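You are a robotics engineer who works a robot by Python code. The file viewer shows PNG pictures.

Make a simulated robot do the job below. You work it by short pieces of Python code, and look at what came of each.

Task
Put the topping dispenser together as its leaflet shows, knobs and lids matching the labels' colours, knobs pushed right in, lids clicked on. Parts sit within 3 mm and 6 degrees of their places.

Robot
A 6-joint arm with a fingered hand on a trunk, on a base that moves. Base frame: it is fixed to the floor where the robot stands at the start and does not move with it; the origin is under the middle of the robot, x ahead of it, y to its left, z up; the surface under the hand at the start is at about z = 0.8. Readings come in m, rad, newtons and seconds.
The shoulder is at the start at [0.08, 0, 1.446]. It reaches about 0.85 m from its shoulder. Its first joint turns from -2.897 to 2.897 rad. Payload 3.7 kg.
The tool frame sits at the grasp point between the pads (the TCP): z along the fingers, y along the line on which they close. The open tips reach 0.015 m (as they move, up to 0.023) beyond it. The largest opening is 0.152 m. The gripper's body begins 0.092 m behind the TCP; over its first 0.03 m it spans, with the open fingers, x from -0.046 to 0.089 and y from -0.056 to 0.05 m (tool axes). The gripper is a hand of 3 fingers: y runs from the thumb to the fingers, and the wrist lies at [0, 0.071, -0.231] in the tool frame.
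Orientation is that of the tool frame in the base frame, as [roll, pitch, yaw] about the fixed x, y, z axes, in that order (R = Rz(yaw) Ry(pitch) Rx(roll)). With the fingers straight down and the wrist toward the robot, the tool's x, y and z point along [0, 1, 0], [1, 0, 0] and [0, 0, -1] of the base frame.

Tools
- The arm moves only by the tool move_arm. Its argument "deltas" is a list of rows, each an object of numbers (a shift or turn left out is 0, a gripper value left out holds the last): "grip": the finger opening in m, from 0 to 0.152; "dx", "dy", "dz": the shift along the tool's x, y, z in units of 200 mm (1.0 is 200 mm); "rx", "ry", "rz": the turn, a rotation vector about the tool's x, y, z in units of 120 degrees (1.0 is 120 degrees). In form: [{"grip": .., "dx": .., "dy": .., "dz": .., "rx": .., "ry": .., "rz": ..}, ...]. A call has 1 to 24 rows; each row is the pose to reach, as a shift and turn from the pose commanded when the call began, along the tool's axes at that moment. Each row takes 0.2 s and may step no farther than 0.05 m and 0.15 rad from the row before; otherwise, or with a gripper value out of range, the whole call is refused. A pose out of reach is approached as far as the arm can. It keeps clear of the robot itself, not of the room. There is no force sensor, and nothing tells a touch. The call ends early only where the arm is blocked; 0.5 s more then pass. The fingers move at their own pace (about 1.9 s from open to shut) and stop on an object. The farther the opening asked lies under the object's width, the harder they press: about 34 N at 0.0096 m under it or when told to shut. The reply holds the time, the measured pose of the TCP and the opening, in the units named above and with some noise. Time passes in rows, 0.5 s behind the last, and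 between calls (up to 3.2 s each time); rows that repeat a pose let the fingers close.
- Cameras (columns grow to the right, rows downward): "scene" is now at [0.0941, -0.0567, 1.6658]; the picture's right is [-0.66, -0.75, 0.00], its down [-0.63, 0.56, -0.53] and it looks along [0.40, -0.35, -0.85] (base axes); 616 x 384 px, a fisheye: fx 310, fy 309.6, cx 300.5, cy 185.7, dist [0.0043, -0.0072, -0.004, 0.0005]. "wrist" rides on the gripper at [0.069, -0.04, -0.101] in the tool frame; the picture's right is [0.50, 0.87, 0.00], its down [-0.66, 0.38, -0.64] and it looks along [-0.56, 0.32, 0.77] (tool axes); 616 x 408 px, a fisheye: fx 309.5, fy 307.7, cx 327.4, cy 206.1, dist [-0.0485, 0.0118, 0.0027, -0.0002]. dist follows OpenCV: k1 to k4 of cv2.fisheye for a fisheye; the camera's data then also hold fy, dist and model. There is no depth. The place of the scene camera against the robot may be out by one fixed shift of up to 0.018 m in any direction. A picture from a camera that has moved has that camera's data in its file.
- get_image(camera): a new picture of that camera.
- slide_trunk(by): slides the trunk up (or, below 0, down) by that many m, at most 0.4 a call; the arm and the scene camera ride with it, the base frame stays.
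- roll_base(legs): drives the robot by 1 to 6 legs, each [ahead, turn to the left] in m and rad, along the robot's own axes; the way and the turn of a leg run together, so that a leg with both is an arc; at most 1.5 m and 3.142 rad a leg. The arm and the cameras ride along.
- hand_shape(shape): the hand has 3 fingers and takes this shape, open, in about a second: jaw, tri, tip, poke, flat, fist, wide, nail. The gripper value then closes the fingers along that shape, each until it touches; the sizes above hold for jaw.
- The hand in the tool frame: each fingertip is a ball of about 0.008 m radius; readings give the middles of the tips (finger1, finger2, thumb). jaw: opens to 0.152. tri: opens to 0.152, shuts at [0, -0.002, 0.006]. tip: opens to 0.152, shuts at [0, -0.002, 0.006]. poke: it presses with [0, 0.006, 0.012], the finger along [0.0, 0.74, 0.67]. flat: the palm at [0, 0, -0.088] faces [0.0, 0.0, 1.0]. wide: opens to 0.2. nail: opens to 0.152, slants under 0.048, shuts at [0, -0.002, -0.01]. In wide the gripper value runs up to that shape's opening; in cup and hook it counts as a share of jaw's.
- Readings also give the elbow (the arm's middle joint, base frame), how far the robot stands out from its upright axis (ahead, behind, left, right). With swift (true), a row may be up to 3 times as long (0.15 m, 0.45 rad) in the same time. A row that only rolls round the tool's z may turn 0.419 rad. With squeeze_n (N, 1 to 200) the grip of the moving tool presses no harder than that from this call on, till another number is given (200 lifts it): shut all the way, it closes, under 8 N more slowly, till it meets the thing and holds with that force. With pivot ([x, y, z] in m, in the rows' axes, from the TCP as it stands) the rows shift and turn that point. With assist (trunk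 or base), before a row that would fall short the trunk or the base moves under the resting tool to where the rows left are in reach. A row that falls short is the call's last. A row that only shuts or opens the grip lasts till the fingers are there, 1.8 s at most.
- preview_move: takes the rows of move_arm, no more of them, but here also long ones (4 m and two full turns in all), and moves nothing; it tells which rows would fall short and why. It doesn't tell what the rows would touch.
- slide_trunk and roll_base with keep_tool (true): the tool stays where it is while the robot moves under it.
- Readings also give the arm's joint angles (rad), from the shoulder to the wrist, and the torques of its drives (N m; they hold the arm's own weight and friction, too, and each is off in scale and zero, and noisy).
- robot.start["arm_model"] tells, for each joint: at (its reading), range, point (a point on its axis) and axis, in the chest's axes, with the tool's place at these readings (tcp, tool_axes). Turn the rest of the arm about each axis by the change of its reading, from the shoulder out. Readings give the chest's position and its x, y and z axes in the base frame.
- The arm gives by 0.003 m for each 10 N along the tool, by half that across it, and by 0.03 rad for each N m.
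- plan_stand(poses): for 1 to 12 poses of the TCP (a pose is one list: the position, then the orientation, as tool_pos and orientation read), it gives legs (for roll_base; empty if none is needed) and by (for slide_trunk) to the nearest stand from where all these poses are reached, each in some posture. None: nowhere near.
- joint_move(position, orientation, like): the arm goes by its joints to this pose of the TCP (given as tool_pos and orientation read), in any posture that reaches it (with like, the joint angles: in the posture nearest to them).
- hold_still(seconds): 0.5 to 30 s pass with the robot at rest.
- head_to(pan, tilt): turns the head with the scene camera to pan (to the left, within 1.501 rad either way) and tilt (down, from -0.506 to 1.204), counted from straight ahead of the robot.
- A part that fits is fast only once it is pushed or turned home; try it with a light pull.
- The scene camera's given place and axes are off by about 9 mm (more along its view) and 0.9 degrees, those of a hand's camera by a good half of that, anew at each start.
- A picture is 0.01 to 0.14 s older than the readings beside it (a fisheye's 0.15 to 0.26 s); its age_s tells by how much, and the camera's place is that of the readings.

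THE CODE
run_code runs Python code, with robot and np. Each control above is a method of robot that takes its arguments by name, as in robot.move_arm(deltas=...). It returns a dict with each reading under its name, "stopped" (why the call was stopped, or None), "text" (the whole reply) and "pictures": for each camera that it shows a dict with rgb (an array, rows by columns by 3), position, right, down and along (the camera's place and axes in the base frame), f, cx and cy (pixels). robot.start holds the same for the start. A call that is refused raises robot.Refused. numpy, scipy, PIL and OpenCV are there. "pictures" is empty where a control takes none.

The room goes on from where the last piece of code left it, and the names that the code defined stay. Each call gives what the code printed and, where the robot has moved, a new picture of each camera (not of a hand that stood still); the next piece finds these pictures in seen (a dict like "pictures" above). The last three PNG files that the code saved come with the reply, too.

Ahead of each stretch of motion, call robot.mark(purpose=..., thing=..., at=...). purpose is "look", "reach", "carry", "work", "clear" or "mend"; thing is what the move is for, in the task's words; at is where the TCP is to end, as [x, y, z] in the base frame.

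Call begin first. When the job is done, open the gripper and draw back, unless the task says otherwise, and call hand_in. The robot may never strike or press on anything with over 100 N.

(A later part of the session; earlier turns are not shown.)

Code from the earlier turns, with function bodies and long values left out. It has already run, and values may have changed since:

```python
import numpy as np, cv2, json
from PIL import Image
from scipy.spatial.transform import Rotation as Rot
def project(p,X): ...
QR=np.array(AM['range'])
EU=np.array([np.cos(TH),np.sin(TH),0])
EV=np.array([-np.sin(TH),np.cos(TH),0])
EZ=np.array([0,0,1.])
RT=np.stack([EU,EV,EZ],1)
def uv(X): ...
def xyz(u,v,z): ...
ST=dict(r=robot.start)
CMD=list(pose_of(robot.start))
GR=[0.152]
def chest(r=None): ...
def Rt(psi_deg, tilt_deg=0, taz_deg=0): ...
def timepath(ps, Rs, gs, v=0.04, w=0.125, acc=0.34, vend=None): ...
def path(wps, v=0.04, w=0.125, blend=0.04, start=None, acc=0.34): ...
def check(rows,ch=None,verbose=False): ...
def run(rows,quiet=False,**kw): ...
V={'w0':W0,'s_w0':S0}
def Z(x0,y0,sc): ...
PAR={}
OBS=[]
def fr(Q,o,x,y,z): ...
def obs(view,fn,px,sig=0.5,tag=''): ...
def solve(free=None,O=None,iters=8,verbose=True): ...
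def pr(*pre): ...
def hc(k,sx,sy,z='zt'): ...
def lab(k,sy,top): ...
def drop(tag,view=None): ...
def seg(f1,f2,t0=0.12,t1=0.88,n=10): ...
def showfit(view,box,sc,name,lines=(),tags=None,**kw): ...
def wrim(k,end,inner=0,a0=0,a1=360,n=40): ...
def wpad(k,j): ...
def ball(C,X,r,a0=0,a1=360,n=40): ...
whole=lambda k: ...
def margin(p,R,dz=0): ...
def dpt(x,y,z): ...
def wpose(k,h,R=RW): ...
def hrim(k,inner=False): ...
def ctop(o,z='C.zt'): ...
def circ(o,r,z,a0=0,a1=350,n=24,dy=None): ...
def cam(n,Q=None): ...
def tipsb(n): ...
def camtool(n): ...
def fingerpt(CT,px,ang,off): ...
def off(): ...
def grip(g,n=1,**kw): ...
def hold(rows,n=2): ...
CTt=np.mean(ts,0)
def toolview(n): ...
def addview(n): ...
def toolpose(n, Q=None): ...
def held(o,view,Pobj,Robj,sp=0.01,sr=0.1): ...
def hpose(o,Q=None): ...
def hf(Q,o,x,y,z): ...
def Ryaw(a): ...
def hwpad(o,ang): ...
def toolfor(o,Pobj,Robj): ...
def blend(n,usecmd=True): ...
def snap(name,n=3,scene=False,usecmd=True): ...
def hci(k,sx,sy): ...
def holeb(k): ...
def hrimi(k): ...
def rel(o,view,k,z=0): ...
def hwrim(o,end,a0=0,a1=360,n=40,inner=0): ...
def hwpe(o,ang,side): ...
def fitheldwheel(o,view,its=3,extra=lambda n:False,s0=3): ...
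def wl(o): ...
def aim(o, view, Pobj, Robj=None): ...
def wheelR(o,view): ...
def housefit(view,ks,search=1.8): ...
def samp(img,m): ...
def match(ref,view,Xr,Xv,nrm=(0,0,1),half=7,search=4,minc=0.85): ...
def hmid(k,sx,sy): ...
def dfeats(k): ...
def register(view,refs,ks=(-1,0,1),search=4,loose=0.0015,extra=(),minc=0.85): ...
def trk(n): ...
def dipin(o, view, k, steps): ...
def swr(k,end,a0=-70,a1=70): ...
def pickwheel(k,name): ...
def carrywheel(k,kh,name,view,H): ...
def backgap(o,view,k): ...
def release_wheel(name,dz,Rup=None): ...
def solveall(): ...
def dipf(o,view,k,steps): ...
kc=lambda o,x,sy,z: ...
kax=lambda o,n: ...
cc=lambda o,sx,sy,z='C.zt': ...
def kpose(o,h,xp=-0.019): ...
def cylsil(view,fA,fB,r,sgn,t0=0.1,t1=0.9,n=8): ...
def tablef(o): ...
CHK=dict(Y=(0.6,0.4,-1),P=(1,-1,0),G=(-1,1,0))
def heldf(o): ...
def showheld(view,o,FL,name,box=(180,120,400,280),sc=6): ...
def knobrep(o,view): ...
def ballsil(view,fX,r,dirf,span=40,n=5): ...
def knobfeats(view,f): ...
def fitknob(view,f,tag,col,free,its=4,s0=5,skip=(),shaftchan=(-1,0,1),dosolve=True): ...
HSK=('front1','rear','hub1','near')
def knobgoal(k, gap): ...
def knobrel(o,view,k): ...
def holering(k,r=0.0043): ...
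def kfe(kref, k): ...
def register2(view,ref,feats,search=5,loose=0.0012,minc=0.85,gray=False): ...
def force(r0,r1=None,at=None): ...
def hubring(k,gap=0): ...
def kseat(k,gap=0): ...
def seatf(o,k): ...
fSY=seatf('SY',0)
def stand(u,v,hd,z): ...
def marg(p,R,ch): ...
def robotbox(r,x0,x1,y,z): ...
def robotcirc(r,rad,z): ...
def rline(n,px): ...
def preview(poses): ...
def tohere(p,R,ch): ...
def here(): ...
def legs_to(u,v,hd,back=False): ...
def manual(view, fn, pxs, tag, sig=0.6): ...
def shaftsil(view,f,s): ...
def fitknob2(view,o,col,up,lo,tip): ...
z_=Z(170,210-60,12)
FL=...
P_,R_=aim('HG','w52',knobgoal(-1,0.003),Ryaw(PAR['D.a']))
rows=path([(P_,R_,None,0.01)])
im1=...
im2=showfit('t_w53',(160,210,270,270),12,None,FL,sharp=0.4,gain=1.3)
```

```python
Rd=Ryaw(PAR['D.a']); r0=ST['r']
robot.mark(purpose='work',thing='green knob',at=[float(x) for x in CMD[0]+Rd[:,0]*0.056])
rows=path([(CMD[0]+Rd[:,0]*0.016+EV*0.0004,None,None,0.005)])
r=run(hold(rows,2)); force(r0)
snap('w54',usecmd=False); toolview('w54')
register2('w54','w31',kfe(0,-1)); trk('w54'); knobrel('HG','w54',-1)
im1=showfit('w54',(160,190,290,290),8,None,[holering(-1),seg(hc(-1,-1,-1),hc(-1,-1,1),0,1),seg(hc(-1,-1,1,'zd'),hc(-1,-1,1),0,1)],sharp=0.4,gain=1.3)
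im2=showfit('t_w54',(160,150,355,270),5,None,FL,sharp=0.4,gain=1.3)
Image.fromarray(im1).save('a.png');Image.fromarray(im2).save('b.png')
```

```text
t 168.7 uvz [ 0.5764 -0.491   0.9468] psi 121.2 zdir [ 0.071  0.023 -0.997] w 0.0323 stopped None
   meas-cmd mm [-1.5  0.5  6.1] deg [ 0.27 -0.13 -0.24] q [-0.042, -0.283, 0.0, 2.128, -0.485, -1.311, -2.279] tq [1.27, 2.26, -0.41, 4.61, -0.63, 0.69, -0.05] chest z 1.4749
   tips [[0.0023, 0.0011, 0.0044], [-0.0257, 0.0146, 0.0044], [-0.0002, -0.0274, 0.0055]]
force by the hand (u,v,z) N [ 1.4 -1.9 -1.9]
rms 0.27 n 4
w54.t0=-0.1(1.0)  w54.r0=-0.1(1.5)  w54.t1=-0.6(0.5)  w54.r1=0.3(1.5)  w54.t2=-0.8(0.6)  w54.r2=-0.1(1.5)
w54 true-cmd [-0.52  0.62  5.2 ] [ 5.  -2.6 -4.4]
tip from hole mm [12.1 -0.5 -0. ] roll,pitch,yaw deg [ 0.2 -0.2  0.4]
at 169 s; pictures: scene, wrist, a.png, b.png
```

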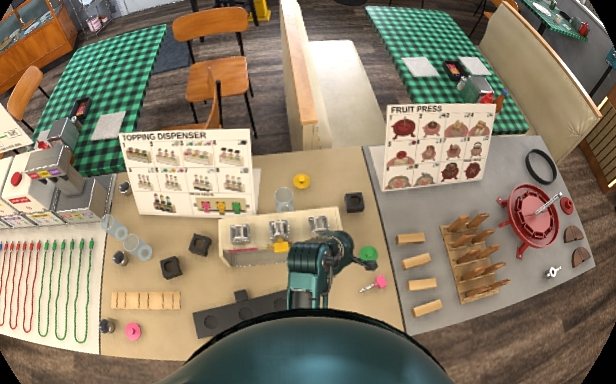

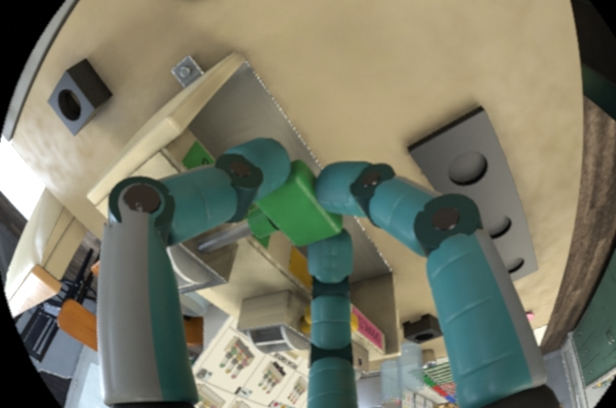

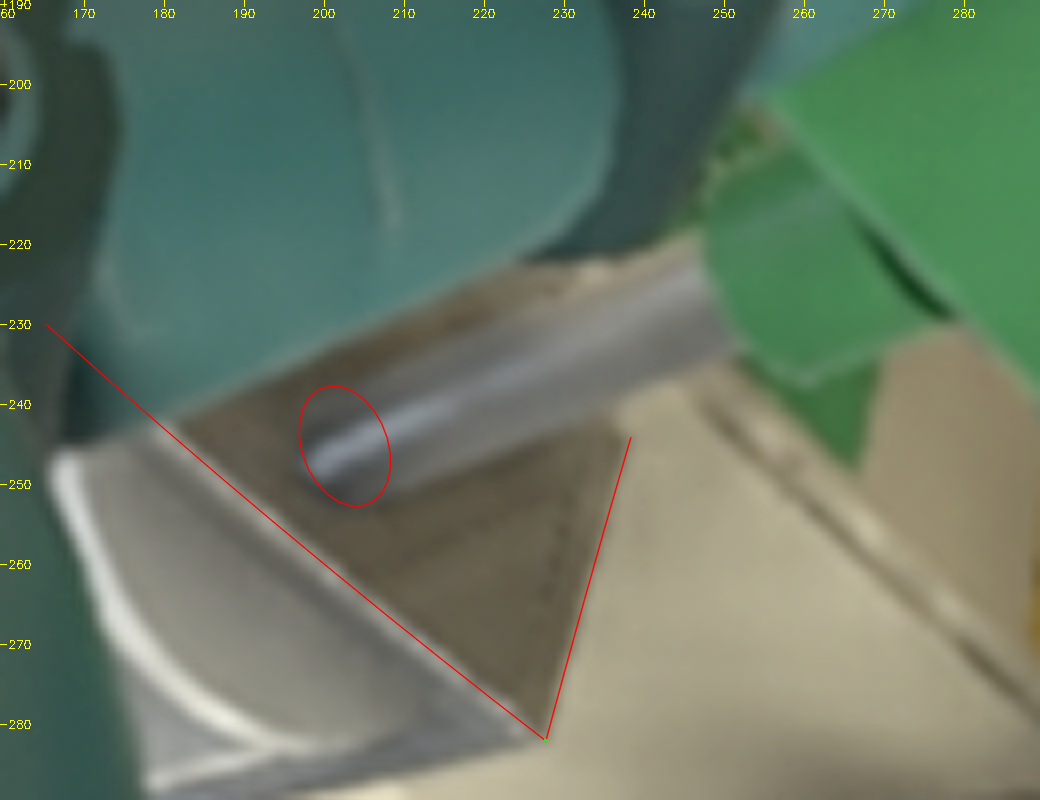

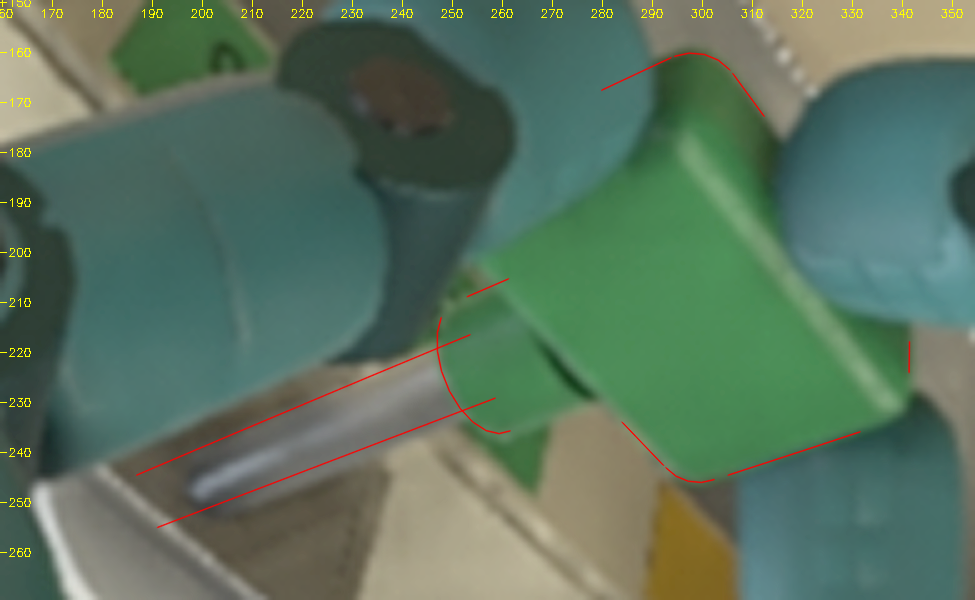

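```python
r0=ST['r']
rows=path([(CMD[0]+Rd[:,0]*0.034+EZ*0.0003,None,None,0.008),(CMD[0]+Rd[:,0]*0.0425+EZ*0.0003,None,None,0.004)],blend=0.003)
r=run(hold(rows,2)); force(r0)
snap('w55',usecmd=False); toolview('w55')
register2('w55','w31',kfe(0,-1)); trk('w55')
FL=fitknob('t_w55',heldf('HG'),'HG','G',lambda n:n.startswith('HG.'),3,s0=3,skip=HSK+('tip','sh1','sh2')); knobrep('HG','w55'); knobrel('HG','w55',-1)
im1=showfit('w55',(180,150,355,300),7,'a.png',[holering(-1),holering(-1,0.0067),seg(hc(-1,-1,-1),hc(-1,-1,1),0,1),seg(hc(-1,-1,1,'zd'),hc(-1,-1,1),0,1)],sharp=0.4,gain=1.3)
```

```text
t 171.1 uvz [ 0.6169 -0.4912  0.9457] psi 121.4 zdir [ 0.068  0.023 -0.997] w 0.0323 stopped None
   meas-cmd mm [-3.6  0.6  4.7] deg [ 0.28  0.07 -0.06] q [-0.07, -0.161, 0.0, 2.025, -0.494, -1.34, -2.267] tq [1.72, 5.63, -0.2, 5.56, -1.4, 1.22, 0.01] chest z 1.4753
   tips [[0.0023, 0.0011, 0.0044], [-0.0257, 0.0146, 0.0044], [-0.0002, -0.0274, 0.0055]]
force by the hand (u,v,z) N [ 1.9 -3.   2.6]
rms 0.13 n 2
w55.t0=0.4(0.9)  w55.r0=0.0(1.5)  w55.t1=0.5(0.6)  w55.r1=-0.1(1.5)  w55.t2=0.9(0.7)  w55.r2=0.0(1.5)
w55 true-cmd [-2.65  1.34  5.82] [ 5.6  0.5 -1.7]
rms 0.63 n 38
HG tool t [-25.1 -13.8   5.4] rot deg [-2.   2.9 -0.5] sd [ 0.3  0.1  0.3 10.2  7.4  5.6] axis uvz [1.    0.017 0.013] origin [ 0.6467 -0.4891  0.9434] tip [ 0.7101 -0.488   0.9443]
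tip from hole mm [52.   1.5  1.9] roll,pitch,yaw deg [-0.7 -0.8  1.4]
at 171 s; pictures: scene, wrist, a.png
```

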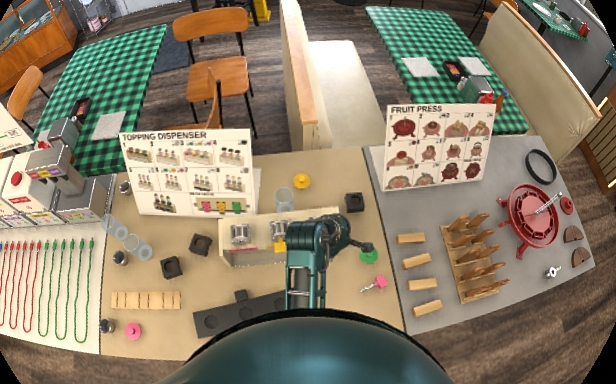

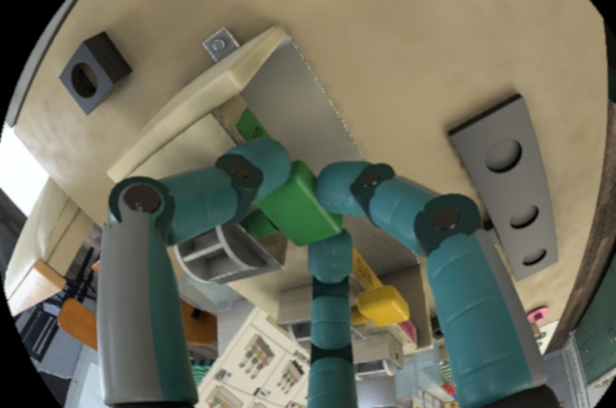

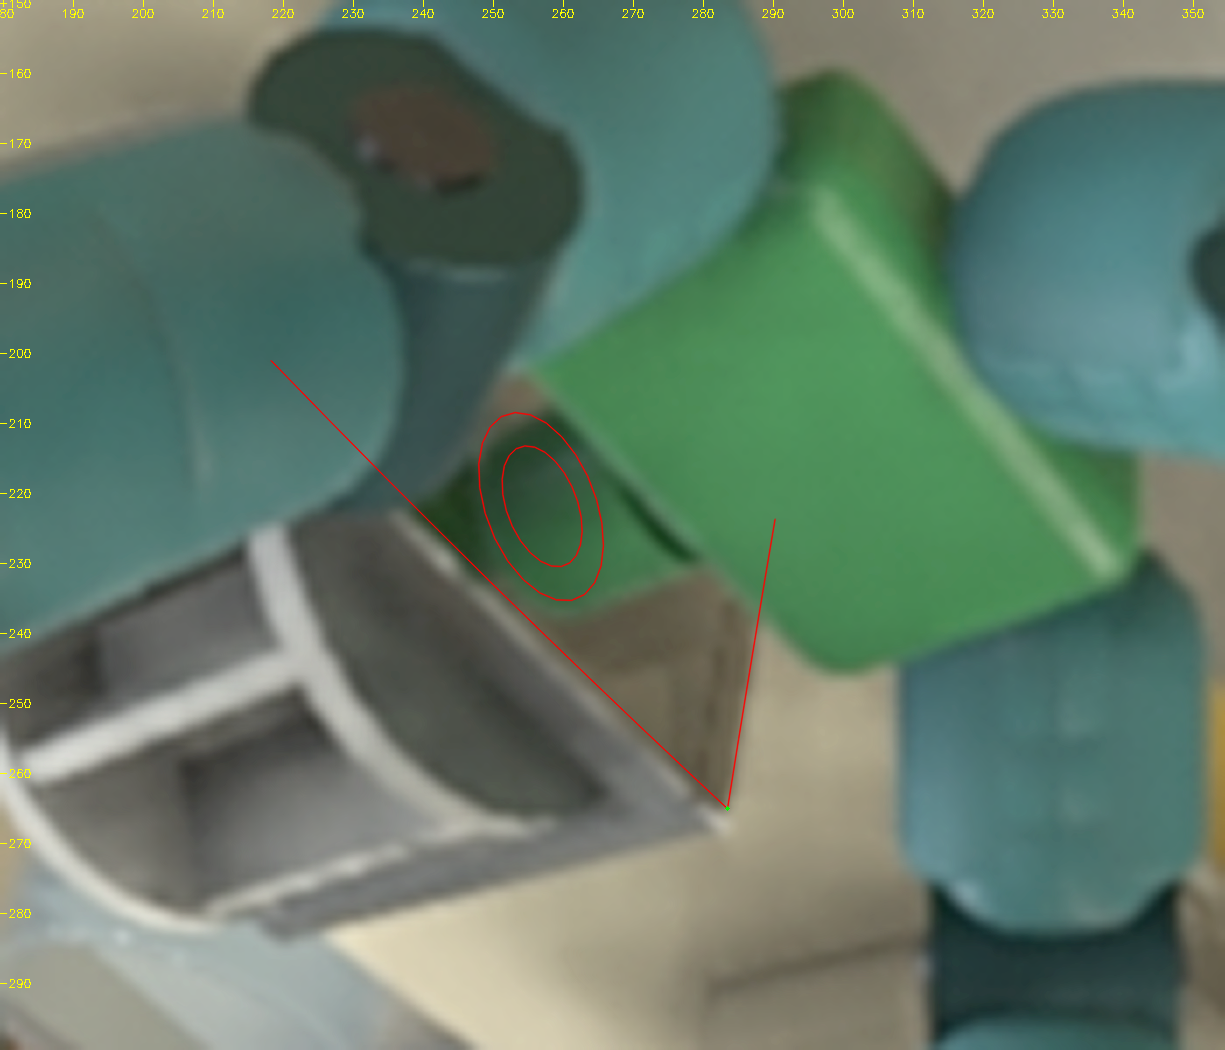

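```python
print(QR); c_,A_=chest(); print(uv(c_))
aK=np.degrees(PAR['KP.a'])
for dpsi in (120,0,240):
    p=fr(PAR,'KP',-0.022,0,PAR['zT']+0.0142)
    print('grasp',aK+dpsi,[marg(p+EZ*h_,Rt(aK+dpsi),(c_,A_)) for h_ in (0,0.03,0.06,0.1)])
for (u_,v_,hd) in [(0.254,-0.383,-12.8),(0.2,-0.383,-12.8),(0.15,-0.383,-12.8),(0.1,-0.383,-12.8),(0.05,-0.383,-12.8),(0.2,-0.15,0),(0.15,-0.15,0),(0.1,-0.15,0)]:
    ch=stand(u_,v_,hd,1.476)
    print(u_,v_,[[marg(dpt(x_,0.105,0.947),Rt(ps),ch) for x_ in (-0.125,-0.064)] for ps in (120,0,240)])
```

```text
[[-2.86234  2.86234]
 [-1.15192  2.16421]
 [ 0.       0.     ]
 [ 0.03491  2.56563]
 [-2.86234  2.86234]
 [-2.00713  0.95993]
 [-3.00197  3.00197]]
[ 0.249  -0.3809  1.4753]
grasp 223.32282312579923 [0.46, 0.35, 0.25, 0.13]
grasp 103.32282312579923 [0.59, 0.52, 0.47, 0.41]
grasp 343.32282312579923 [0.22, 0.06, -0.07, -0.22]
0.254 -0.383 [[0.05, 0.15], [-0.47, -0.43], [0.43, 0.59]]
0.2 -0.383 [[0.14, 0.23], [-0.44, -0.36], [0.57, 0.63]]
0.15 -0.383 [[0.22, 0.32], [-0.38, -0.25], [0.63, 0.65]]
0.1 -0.383 [[0.3, 0.42], [-0.28, 0.04], [0.64, 0.7]]
0.05 -0.383 [[0.39, 0.56], [-0.07, -9], [0.68, 0.78]]
0.2 -0.15 [[0.57, 0.64], [-0.43, -0.36], [0.13, 0.22]]
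0.15 -0.15 [[0.63, 0.66], [-0.38, -0.24], [0.21, 0.31]]
0.1 -0.15 [[0.65, 0.71], [-0.28, 0.04], [0.29, 0.41]]
at 171 s; pictures: none, as the robot has not moved
```

```python
r0=ST['r']
r=run(hold([(CMD[0]+Rd[:,0]*0.002,CMD[1],0.0)],1)); force(r0)
robot.mark(purpose='clear',thing='green knob',at=[float(x) for x in CMD[0]+EZ*0.035])
p0=CMD[0].copy()
r=run([(p0-Rd[:,0]*0.001,CMD[1],0.062)]); r=grip(0.062,1)
print([round(float(np.hypot(*t[:2])),4) for t in r['fingertips']])
assert min(np.hypot(*t[:2]) for t in r['fingertips'])>0.035
r=run(hold(path([(p0+EZ*0.04-EU*0.006,None,None,0.016)]),1))
snap('w56',usecmd=False); register2('w56','w31',kfe(0,-1))
fSG=seatf('SG',-1)
FL=fitknob('w56',fSG,'SG','G',lambda n:n.startswith('SG.'),4,s0=4,skip=('sh1','sh2','tip','hubend','hub1')); pr('SG.')
showfit('w56',(180,90,400,320),5,'a.png',FL,tags=['SG'],sharp=0.4,gain=1.2)
```

```text
t 171.6 uvz [ 0.617  -0.4913  0.9455] psi 121.4 zdir [ 0.068  0.023 -0.997] w 0.0326 stopped None
   meas-cmd mm [-5.4  0.5  4.5] deg [ 0.28  0.07 -0.06] q [-0.07, -0.159, 0.0, 2.021, -0.494, -1.34, -2.267] tq [1.09, 7.38, -0.01, 5.32, -1.3, 1.67, 0.21] chest z 1.4753
   tips [[0.0023, 0.0011, 0.0044], [-0.0257, 0.0146, 0.0044], [-0.0002, -0.0274, 0.0055]]
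force by the hand (u,v,z) N [ 2.8 -0.2 -1.7]
t 173.2 uvz [ 0.6199 -0.4918  0.9469] psi 121.0 zdir [ 0.072  0.023 -0.997] w 0.0626 stopped None
   meas-cmd mm [-1.6  0.1  5.9] deg [ 0.27 -0.13 -0.41] q [-0.072, -0.157, 0.0, 2.023, -0.501, -1.342, -2.26] tq [0.3, 3.52, -0.24, 4.8, -0.41, 0.41, -0.07] chest z 1.4748
   tips [[0.0344, 0.0189, 0.0059], [-0.0359, 0.0212, 0.0062], [0.0005, -0.0401, 0.006]]
t 173.5 uvz [ 0.6198 -0.4918  0.9468] psi 121.1 zdir [ 0.071  0.023 -0.997] w 0.0618 stopped None
   meas-cmd mm [-1.7  0.   5.8] deg [ 0.27 -0.13 -0.35] q [-0.072, -0.157, 0.0, 2.023, -0.499, -1.342, -2.26] tq [0.43, 3.61, -0.14, 5.06, -0.39, 0.41, -0.08] chest z 1.4748
   tips [[0.0344, 0.0189, 0.0059], [-0.0339, 0.0204, 0.0063], [0.0005, -0.0401, 0.006]]
[0.0393, 0.0396, 0.0401]
t 175.3 uvz [ 0.6144 -0.4946  0.9863] psi 121.1 zdir [ 0.071  0.023 -0.997] w 0.0618 stopped None
   meas-cmd mm [-2.1 -2.8  5.3] deg [ 0.27 -0.13 -0.35] q [-0.066, -0.141, 0.0, 2.162, -0.485, -1.477, -2.339] tq [-0.05, 3.18, -0.25, 4.42, -0.45, 0.53, -0.04] chest z 1.4748
   tips [[0.0344, 0.0189, 0.0059], [-0.0339, 0.0204, 0.0063], [0.0005, -0.0401, 0.006]]
rms 0.41 n 4
w56.t0=-0.3(0.7)  w56.r0=-0.2(1.5)  w56.t1=-0.4(0.6)  w56.r1=0.2(1.5)  w56.t2=-1.1(0.7)  w56.r2=0.1(1.5)
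rms 0.64 n 57
SG.gap=0.6(0.1)  SG.roll=9.6(10.7)  SG.pitch=-38.7(10.9)  SG.yaw=17.6(4.5)  SG.dy=-0.3(0.2)  SG.dz=-0.7(0.3)
at 175 s; pictures: scene, wrist, a.png
```

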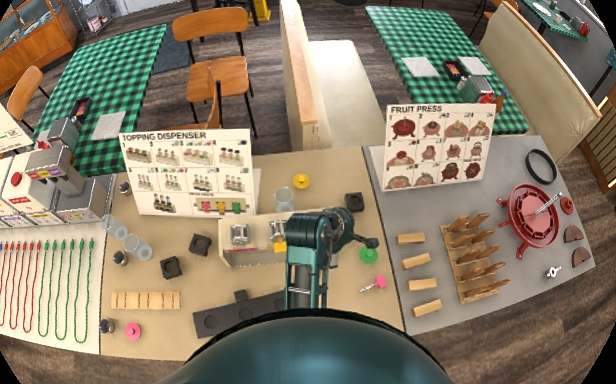

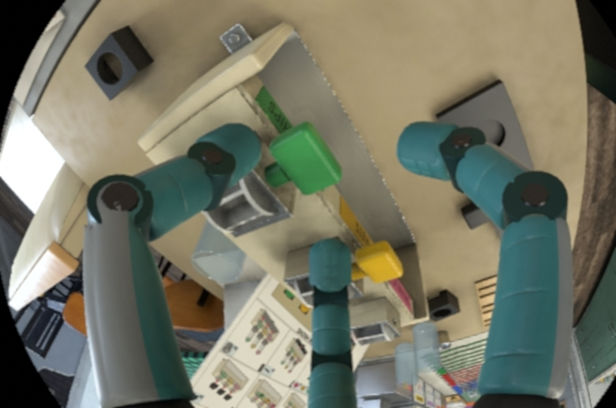

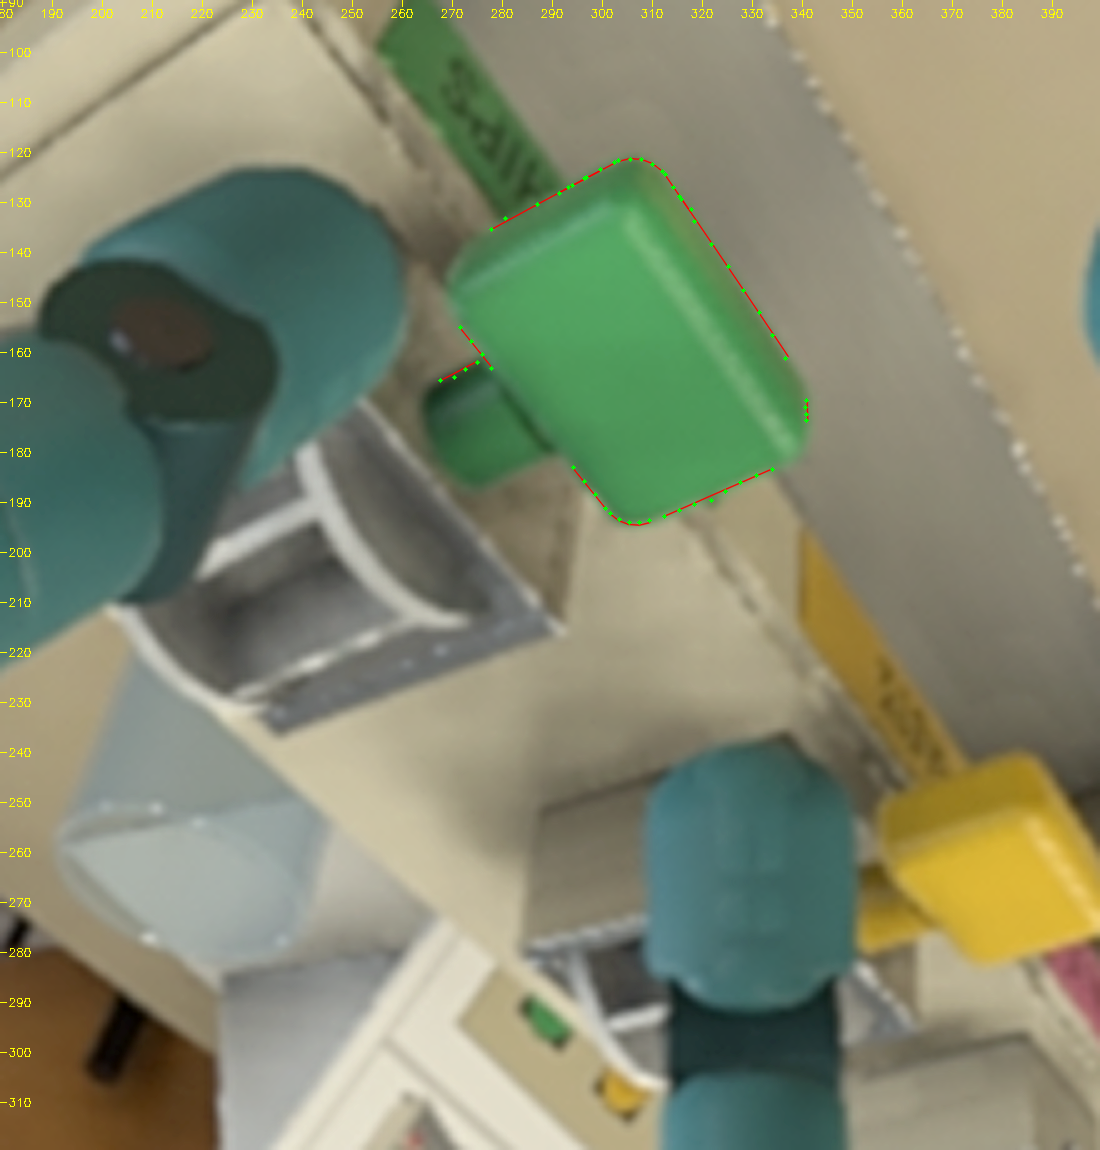

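```python
for v_ in ('w55','w56'):
    FL=fitknob(v_,fSY,'SY','Y',lambda n:n.startswith('SY.'),4,s0=4,skip=('sh1','sh2','tip','hubend','hub1','hub2','front1','front2')); pr('SY.')
    showfit(v_,(340,230,420,340),8,'a.png' if v_=='w55' else 'b.png',FL,tags=['SY'],sharp=0.4,gain=1.2)
solve(lambda n:n.startswith('SY.'),[o for o in OBS if o['tag']=='SY']); pr('SY.'); print(set(o['view'] for o in OBS if o['tag']=='SY'))
```

```text
rms 1.0 n 45
  off w55 SY [-0.   1.5 -0.9 -0.9  0.7  0.6]
SY.gap=-0.1(0.1)  SY.roll=-60.9(6.0)  SY.pitch=-0.9(10.0)  SY.yaw=5.0(5.5)  SY.dy=0.2(0.4)  SY.dz=0.2(0.3)
rms 0.6 n 47
SY.gap=0.7(0.1)  SY.roll=-82.4(6.9)  SY.pitch=-25.5(11.1)  SY.yaw=1.5(5.9)  SY.dy=-0.2(0.3)  SY.dz=-0.7(0.3)
rms 1.99 n 156
  off w40 SY [1.  1.  0.9 0.9]
  off w55 SY [1.1 2.5 0.1 0.1 1.6 1.4]
  off w55 SY [1.7 1.7 1.5 1.6 1.6 1.7]
  off w55 SY [-1.2 -1.  -1.3 -1.4 -1.2 -1.6]
  off w55 SY [-1.2 -1.4 -1.5 -1.4 -1.4]
  off w55 SY [1.8 1.7 1.8 1.7 1.7]
  off w55 SY [-1.2 -1.3 -1.1 -0.9]
  off w55 SY [ 1.1  1.1  1.7  0.3 -0. ]
SY.gap=0.6(0.1)  SY.roll=-87.5(4.9)  SY.pitch=-10.3(7.0)  SY.yaw=8.9(3.6)  SY.dy=-0.4(0.1)  SY.dz=-0.3(0.2)
{'w55', 'w40', 'w56'}
at 175 s; pictures: a.png, b.png
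```

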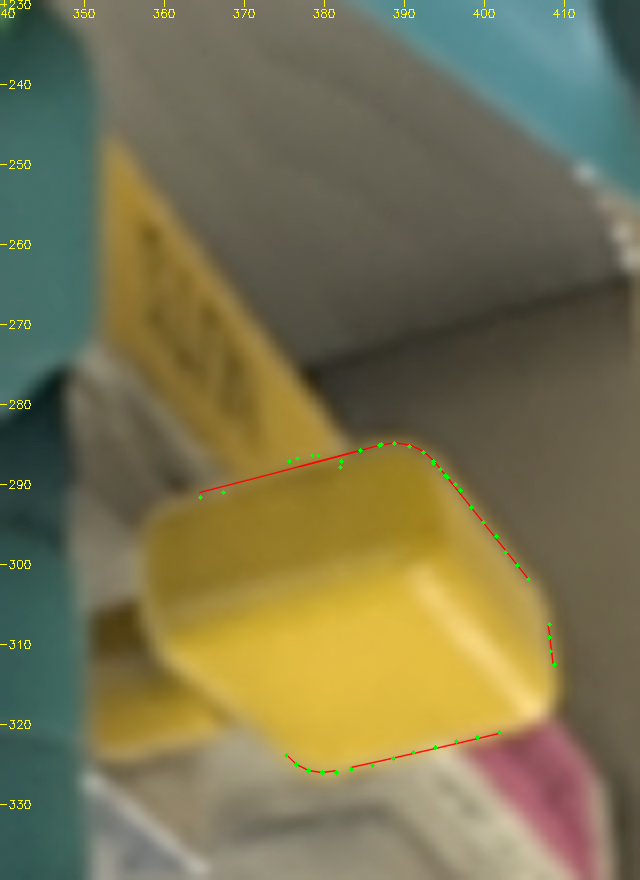

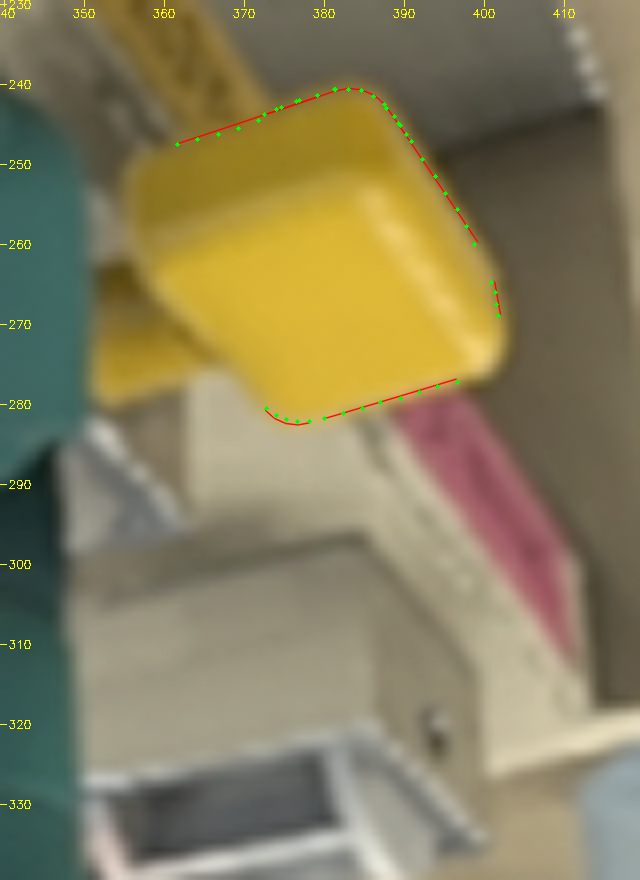

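```python
from scipy.ndimage import gaussian_filter1d, maximum_filter1d
def radial(p,ch=None):
    c,A=ch or chest(); d=(p-(c+A[:,0]*0.08))@RT; return np.degrees(np.arctan2(d[1],d[0]))
def curve(pts,n=60,blend=0.04):
    # dense rounded polyline, equal steps
    pts=[np.array(p,float) for p in pts]; out=[pts[0]]; bl=np.broadcast_to(blend,(max(len(pts)-2,0),))
    for i in range(1,len(pts)-1):
        a,b,c=pts[i-1:i+2]; ta=min(0.45,bl[i-1]/np.linalg.norm(b-a)); tc_=min(0.45,bl[i-1]/np.linalg.norm(c-b)); A=b+(a-b)*ta; C=b+(c-b)*tc_
        out+=[(1-t)**2*A+2*t*(1-t)*b+t*t*C for t in np.linspace(0,1,12)]
    out.append(pts[-1]); out=np.array(out); s=np.r_[0,np.cumsum(np.linalg.norm(np.diff(out,axis=0),axis=1))]
    return np.stack([np.interp(np.linspace(0,s[-1],n),s,out[:,i]) for i in range(3)],1)
def psi_of(R): y=RT.T@R[:,1]; return np.degrees(np.arctan2(y[1],y[0]))
def turnpath(pts,psi1,R1=None,g1=None,t0=0.0,t1=1.0,m=0.12,n=50,blend=0.04,ch=None,v=0.04,w=0.135,start=None,g0t=0.0,g1t=1.0):
    # along pts, turning the hand to psi1 (unwrapped from the present psi), tilting outward only as far as the wrist needs
    p0,R0,g0=start or (CMD[0],CMD[1],GR[0]); ch=ch or chest(); ps=curve([p0]+list(pts),n,blend); s=np.linspace(0,1,n)
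    psi0=psi_of(R0); psi0+=360*np.round((radial(p0,ch)-psi0)/360); R1=Rt(psi1) if R1 is None else R1
    f=np.clip((s-t0)/(t1-t0),0,1); f=gaussian_filter1d(np.r_[np.zeros(6),f,np.ones(6)],1.0)[6:-6]; f=(f-f[0])/(f[-1]-f[0]); psis=psi0+(psi1-psi0)*f
    e0=Rot.from_matrix(R0@Rt(psi0).T).as_rotvec(); e1=Rot.from_matrix(R1@Rt(psi1).T).as_rotvec()
    mk=lambda i,t:Rot.from_rotvec(e0*(1-f[i])+e1*f[i]).as_matrix()@Rt(psis[i],t,radial(ps[i],ch))
    need=np.zeros(n)
    for i in range(n):
        for t in range(0,50,2):
            if marg(ps[i],mk(i,t),ch)>=m: need[i]=t; break
        else: print('no tilt helps at',i,uv(ps[i]),psis[i])
    tl=gaussian_filter1d(maximum_filter1d(need,7),2.0,mode='nearest'); tl=tl*np.clip(np.minimum(s,1-s)/0.1,0,1)
    gs=g0+((g0 if g1 is None else g1)-g0)*np.clip((s-g0t)/(g1t-g0t),0,1)
    print('psi',round(psi0,1),'->',round(psi1,1),'max tilt',tl.max().round(1))
    return timepath(ps,[mk(i,tl[i]) for i in range(n)],gs,v,w)
CMD[0]=CMD[0]+EZ*0.004   # book-keeping offset after the trunk slide
pg,Rg=kpose('KP',0.035,-0.022)
rows=turnpath([xyz(0.575,-0.60,0.985),xyz(0.55,-0.66,0.90),pg],psi_of(Rg),Rg,t1=0.97)
check(rows)
for p_,R_,g_ in rows[::3]: print(uv(p_),round(psi_of(R_)),np.round(RT.T@R_[:,2],2),uv(p_+R_@CTt))
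```

```text
psi 121.5 -> -136.7 max tilt 38.0
rows 39 min margin 0.14 max joint step 0.13 lowest elbow 1.13 end q [ 0.91  0.2   1.25  0.66 -1.68  1.25]
[ 0.6158 -0.4936  0.985 ] 120 [ 0.07  0.02 -1.  ] [ 0.5688 -0.5641  1.0812]
[ 0.6089 -0.5115  0.985 ] 103 [ 0.08  0.01 -1.  ] [ 0.5424 -0.5661  1.0801]
[ 0.6012 -0.5316  0.985 ] 81 [ 0.19 -0.05 -0.98] [ 0.5086 -0.5551  1.0706]
[ 0.5941 -0.5503  0.985 ] 62 [ 0.35 -0.16 -0.92] [ 0.4842 -0.5378  1.05  ]
[ 0.5865 -0.5701  0.9846] 43 [ 0.46 -0.26 -0.85] [ 0.476  -0.5218  1.0285]
[ 0.5784 -0.5908  0.9795] 24 [ 0.5  -0.35 -0.79] [ 0.4832 -0.5109  1.0115]
[ 0.5709 -0.6096  0.9676] 1 [ 0.49 -0.39 -0.78] [ 0.5017 -0.507   1.0012]
[ 0.5648 -0.6245  0.9503] -26 [ 0.47 -0.42 -0.78] [ 0.5258 -0.5107  0.995 ]
[ 0.5593 -0.6377  0.9316] -54 [ 0.44 -0.43 -0.79] [ 0.55   -0.5252  0.9926]
[ 0.5536 -0.6501  0.9129] -80 [ 0.39 -0.41 -0.82] [ 0.5714 -0.553   0.9948]
[ 0.5473 -0.6604  0.8941] -100 [ 0.31 -0.35 -0.89] [ 0.5881 -0.5924  0.995 ]
[ 0.5406 -0.6676  0.8761] -118 [ 0.19 -0.23 -0.96] [ 0.5999 -0.6395  0.9864]
[ 0.5347 -0.6724  0.8612] -132 [ 0.03 -0.04 -1.  ] [ 0.6094 -0.6867  0.9645]
at 175 s; pictures: none, as the robot has not moved
```

```python
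robot.mark(purpose='reach',thing='pink knob',at=[float(x) for x in kpose('KP',0,-0.022)[0]])
r=run(hold(rows,2))
snap('w57'); 
fP=tablef('KP')
FL=fitknob('w57',fP,'KP','P',lambda n:n.startswith('KP.'),4,s0=5,skip=('hub1',)); pr('KP.'); trk('w57')
showfit('w57',(160,70,400,260),5,'a.png',FL,tags=['KP'],sharp=0.4,gain=1.2)
```

```text
t 184.2 uvz [ 0.5269 -0.677   0.8506] psi -137.0 zdir [ 0.006  0.    -1.   ] w 0.0618 stopped None
   meas-cmd mm [-3.7 -1.3 -0.2] deg [ 0.01 -0.35 -0.28] q [0.918, 0.199, 0.0, 1.253, 0.663, -1.682, 1.241] tq [0.01, 7.87, -0.43, 4.0, 0.45, -0.2, -0.13] chest z 1.4748
   tips [[0.034, 0.0204, 0.0063], [-0.0339, 0.0204, 0.0063], [0.0005, -0.0401, 0.006]]
rms 1.28 n 52
  off w57 KP [-0.3  0.2  0.3 -2.5]
KP.u=526.5(0.2)  KP.v=-648.8(0.3)  KP.a=1827.3(3.3)  KP.p=10.6(5.1)  KP.dz=0.4(0.3)
w57 true-cmd [-2.92 -0.16 -0.1 ] [-0.  -5.1 -4.7]
at 184 s; pictures: scene, wrist, a.png
```

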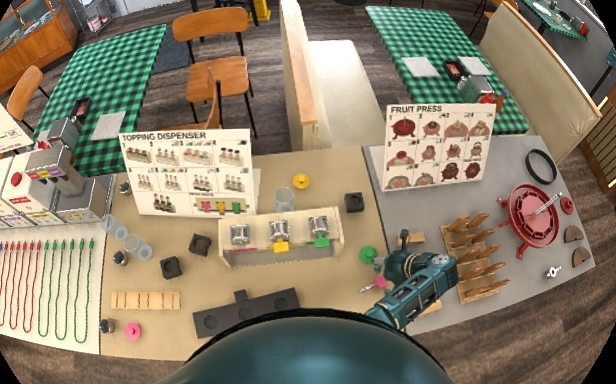

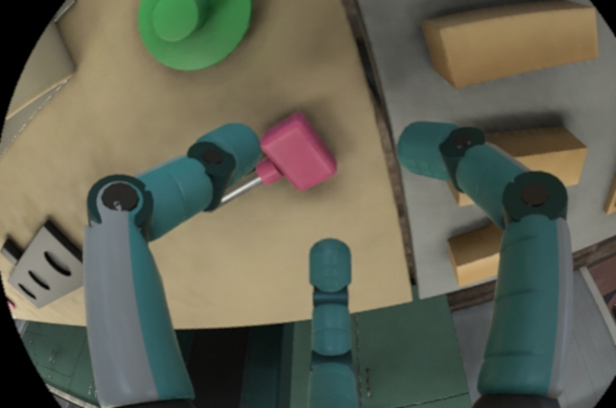

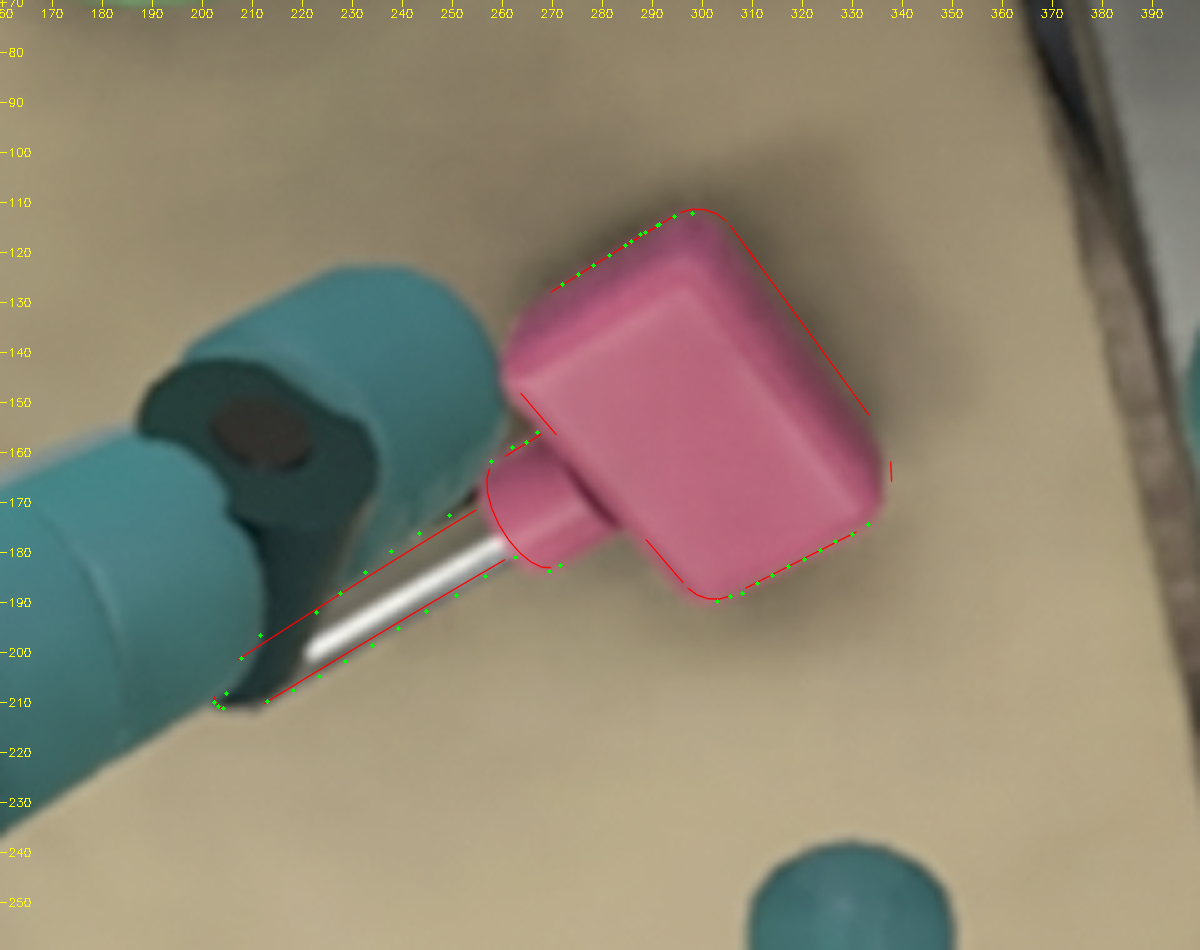

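```python
print(CHK); CHK['P']=(1,-1.1,0.1)
FL=fitknob('w57',fP,'KP','P',lambda n:n.startswith('KP.'),4,s0=4,skip=('tip','sh1','sh2')); pr('KP.')
showfit('w57',(200,90,360,220),7,'a.png',FL+[shaftsil('w57',fP,1),shaftsil('w57',fP,-1)],tags=['KP'],sharp=0.4,gain=1.2)
```

```text
{'Y': (0.6, 0.4, -1), 'P': (1, -1, 0), 'G': (-1, 1, 0)}
rms 0.74 n 73
KP.u=526.4(0.1)  KP.v=-647.8(0.1)  KP.a=1823.8(3.9)  KP.p=9.9(11.0)  KP.dz=0.4(0.2)
at 184 s; pictures: a.png
```

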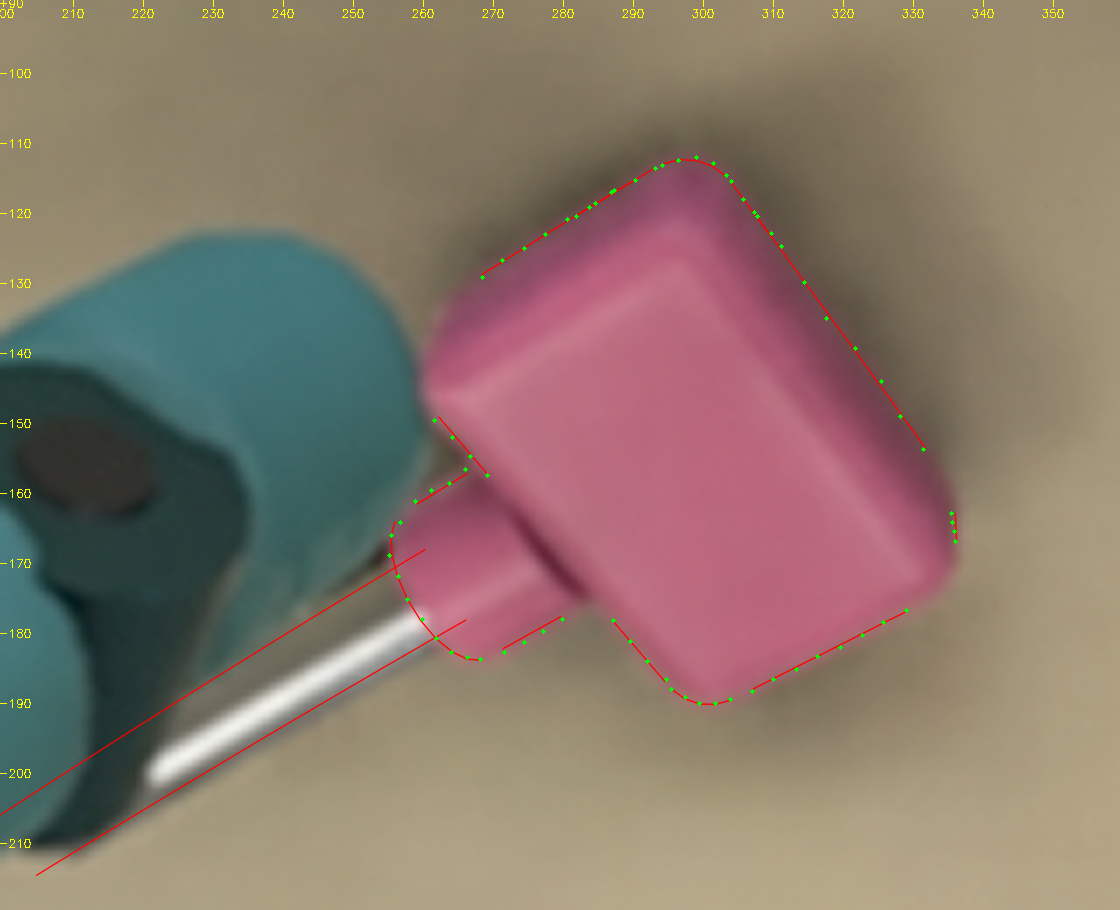

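```python
pg,Rg=kpose('KP',0.0008,-0.022)
P_,R_=toolpose('w57'); Pc,Rc=V['w57']['cmd']
pc=pg-(P_-Pc); Rcg=Rg@R_.T@Rc
rows=path([(pc+EZ*0.018,Rcg,None,0.012),(pc,Rcg,0.058,0.008)],blend=0.008); check(rows)
r=run(hold(rows,1))
snap('w58'); trk('w58'); P_,R_=toolpose('w58'); print('true-goal',np.round((P_-pg)@RT*1000,1))
FL=fitknob('w58',fP,'KP','P',lambda n:n.startswith('w58.'),3,s0=4,skip=HSK+('sh1','sh2','tip')); P_,R_=toolpose('w58'); print('true-goal',np.round((P_-pg)@RT*1000,1))
showfit('w58',(170,120,410,300),5,'a.png',FL,tags=['KP'],sharp=0.4,gain=1.2)
```

```text
rows 7 min margin 0.33 max joint step 0.05 lowest elbow 1.15 end q [ 0.88  0.24  1.06  0.65 -1.56  1.16]
t 186.0 uvz [ 0.534  -0.6712  0.8188] psi -135.6 zdir [-0.002 -0.    -1.   ] w 0.0581 stopped None
   meas-cmd mm [-0.8 -2.2  2.1] deg [-0.02 -0.19 -0.4 ] q [0.892, 0.234, 0.0, 1.075, 0.653, -1.569, 1.161] tq [0.44, 8.18, -0.44, 3.81, 0.45, -0.3, -0.03] chest z 1.4748
   tips [[0.0328, 0.019, 0.0062], [-0.0319, 0.0193, 0.0056], [0.0001, -0.0379, 0.006]]
w58 true-cmd [-0.82 -0.36  2.01] [-0.5 -2.2 -7.7]
true-goal [ 2.1 -0.2  2.1]
rms 0.72 n 48
true-goal [ 0.9 -0.9  1.8]
at 186 s; pictures: scene, wrist, a.png
```

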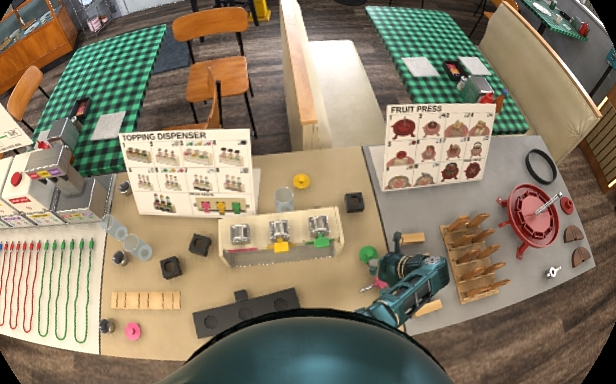

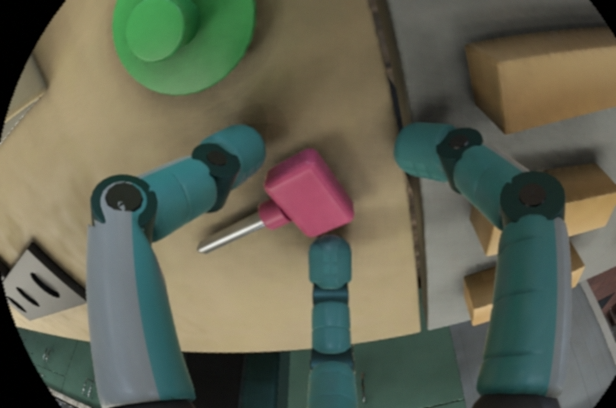

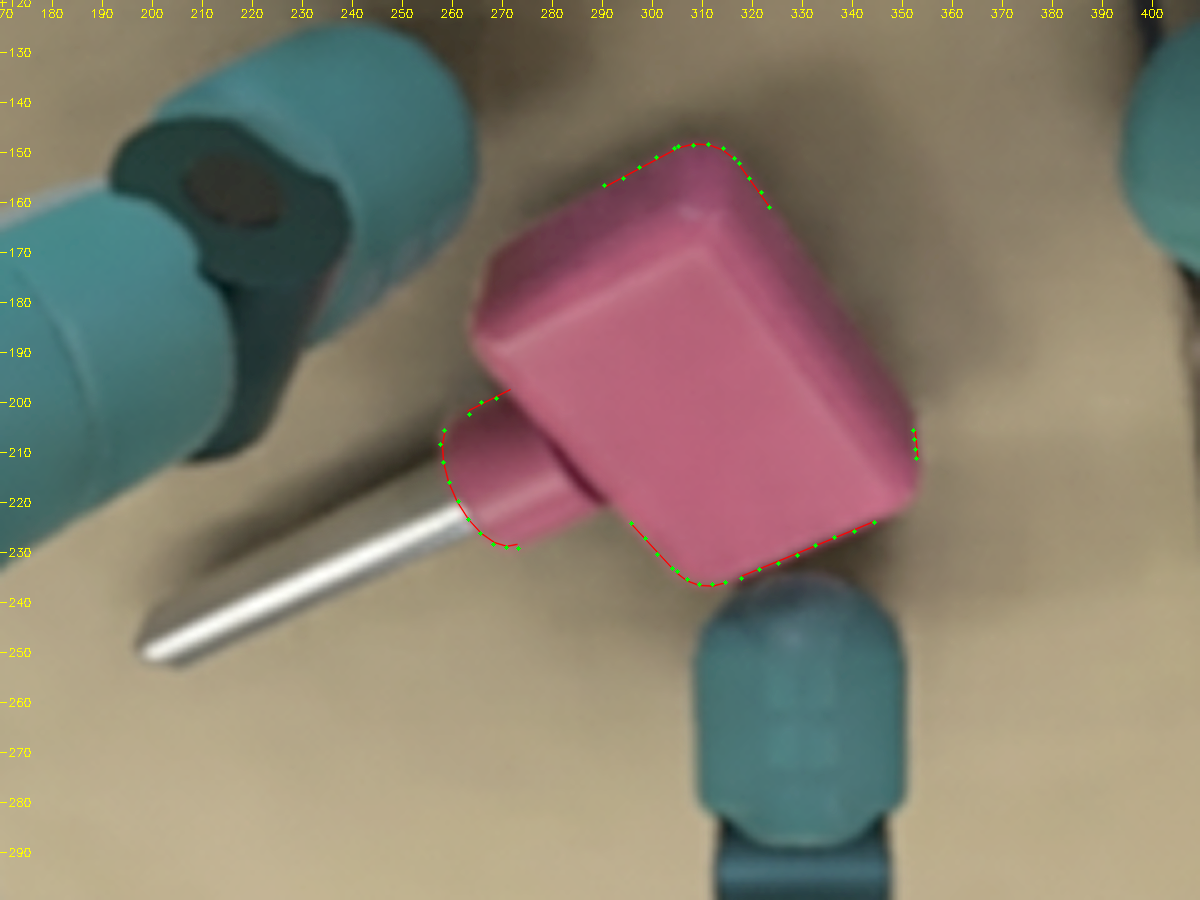

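```python
pc=CMD[0]-(P_-pg)-EZ*0.0004
held('HP','w58',fr(PAR,'KP',0,0,PAR['zT']+PAR['K.wt']),Ryaw(PAR['KP.a']))
r=run([(pc,CMD[1],0.056),(pc,CMD[1],0.0)],squeeze_n=20)
print([round(float(np.hypot(*t[:2])),4) for t in r['fingertips']])
for i in range(3):
    if max(np.hypot(*t[:2]) for t in r['fingertips'])<0.0302: break
    r=grip(0.0,3); print([round(float(np.hypot(*t[:2])),4) for t in r['fingertips']])
snap('w59'); 
PAR['HP.t0']=-0.024; PAR['HP.t1']=-0.0137; PAR['HP.t2']=0.006
FL=fitknob(toolview('w59'),heldf('HP'),'HP','P',lambda n:n.startswith('HP.'),4,s0=6,skip=HSK); knobrep('HP','w59'); showheld('w59','HP',FL,'a.png')
```

```text
t 187.3 uvz [ 0.5325 -0.6682  0.8164] psi -135.6 zdir [-0.003  0.001 -1.   ] w 0.0414 stopped None
   meas-cmd mm [-1.4 -0.2  1.9] deg [ 0.06 -0.11 -0.4 ] q [0.89, 0.229, 0.0, 1.073, 0.653, -1.564, 1.157] tq [-0.05, 8.88, -0.24, 3.52, 0.49, -0.17, -0.1] chest z 1.4748
   tips [[0.0222, 0.0129, 0.0058], [-0.027, 0.0158, 0.0055], [-0.0002, -0.0308, 0.0058]]
[0.0257, 0.0313, 0.0308]
t 188.4 uvz [ 0.5325 -0.6685  0.8166] psi -135.6 zdir [-0.002 -0.    -1.   ] w 0.0337 stopped None
   meas-cmd mm [-1.3 -0.4  2.1] deg [-0.02 -0.19 -0.4 ] q [0.89, 0.229, 0.0, 1.075, 0.653, -1.564, 1.157] tq [0.17, 8.18, -0.38, 3.62, 0.47, -0.34, -0.05] chest z 1.4748
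   tips [[0.0076, 0.0049, 0.0072], [-0.027, 0.0158, 0.0055], [-0.0002, -0.0308, 0.0058]]
[0.009, 0.0313, 0.0308]
t 189.5 uvz [ 0.5325 -0.6682  0.8164] psi -135.6 zdir [-0.003  0.001 -1.   ] w 0.0319 stopped None
   meas-cmd mm [-1.4 -0.2  1.9] deg [ 0.06 -0.11 -0.4 ] q [0.892, 0.229, 0.0, 1.073, 0.653, -1.564, 1.157] tq [0.05, 9.33, -0.41, 3.97, 0.42, -0.24, -0.15] chest z 1.4748
   tips [[0.0031, 0.0022, 0.0048], [-0.0244, 0.0142, 0.0047], [0.0006, -0.0276, 0.0049]]
[0.0038, 0.0282, 0.0276]
rms 0.97 n 58
  off t_w59 HP [-2.  -1.9 -1.7  1.7]
HP tool t [-23.5 -14.3   4.9] rot deg [-0.5  3.9 -0.2] sd [0.2 0.1 0.3 9.2 6.5 4.6] axis uvz [-0.248  0.967 -0.066] origin [ 0.5265 -0.6405  0.8111] tip [ 0.5108 -0.5792  0.8069]
at 189 s; pictures: scene, wrist, a.png
```

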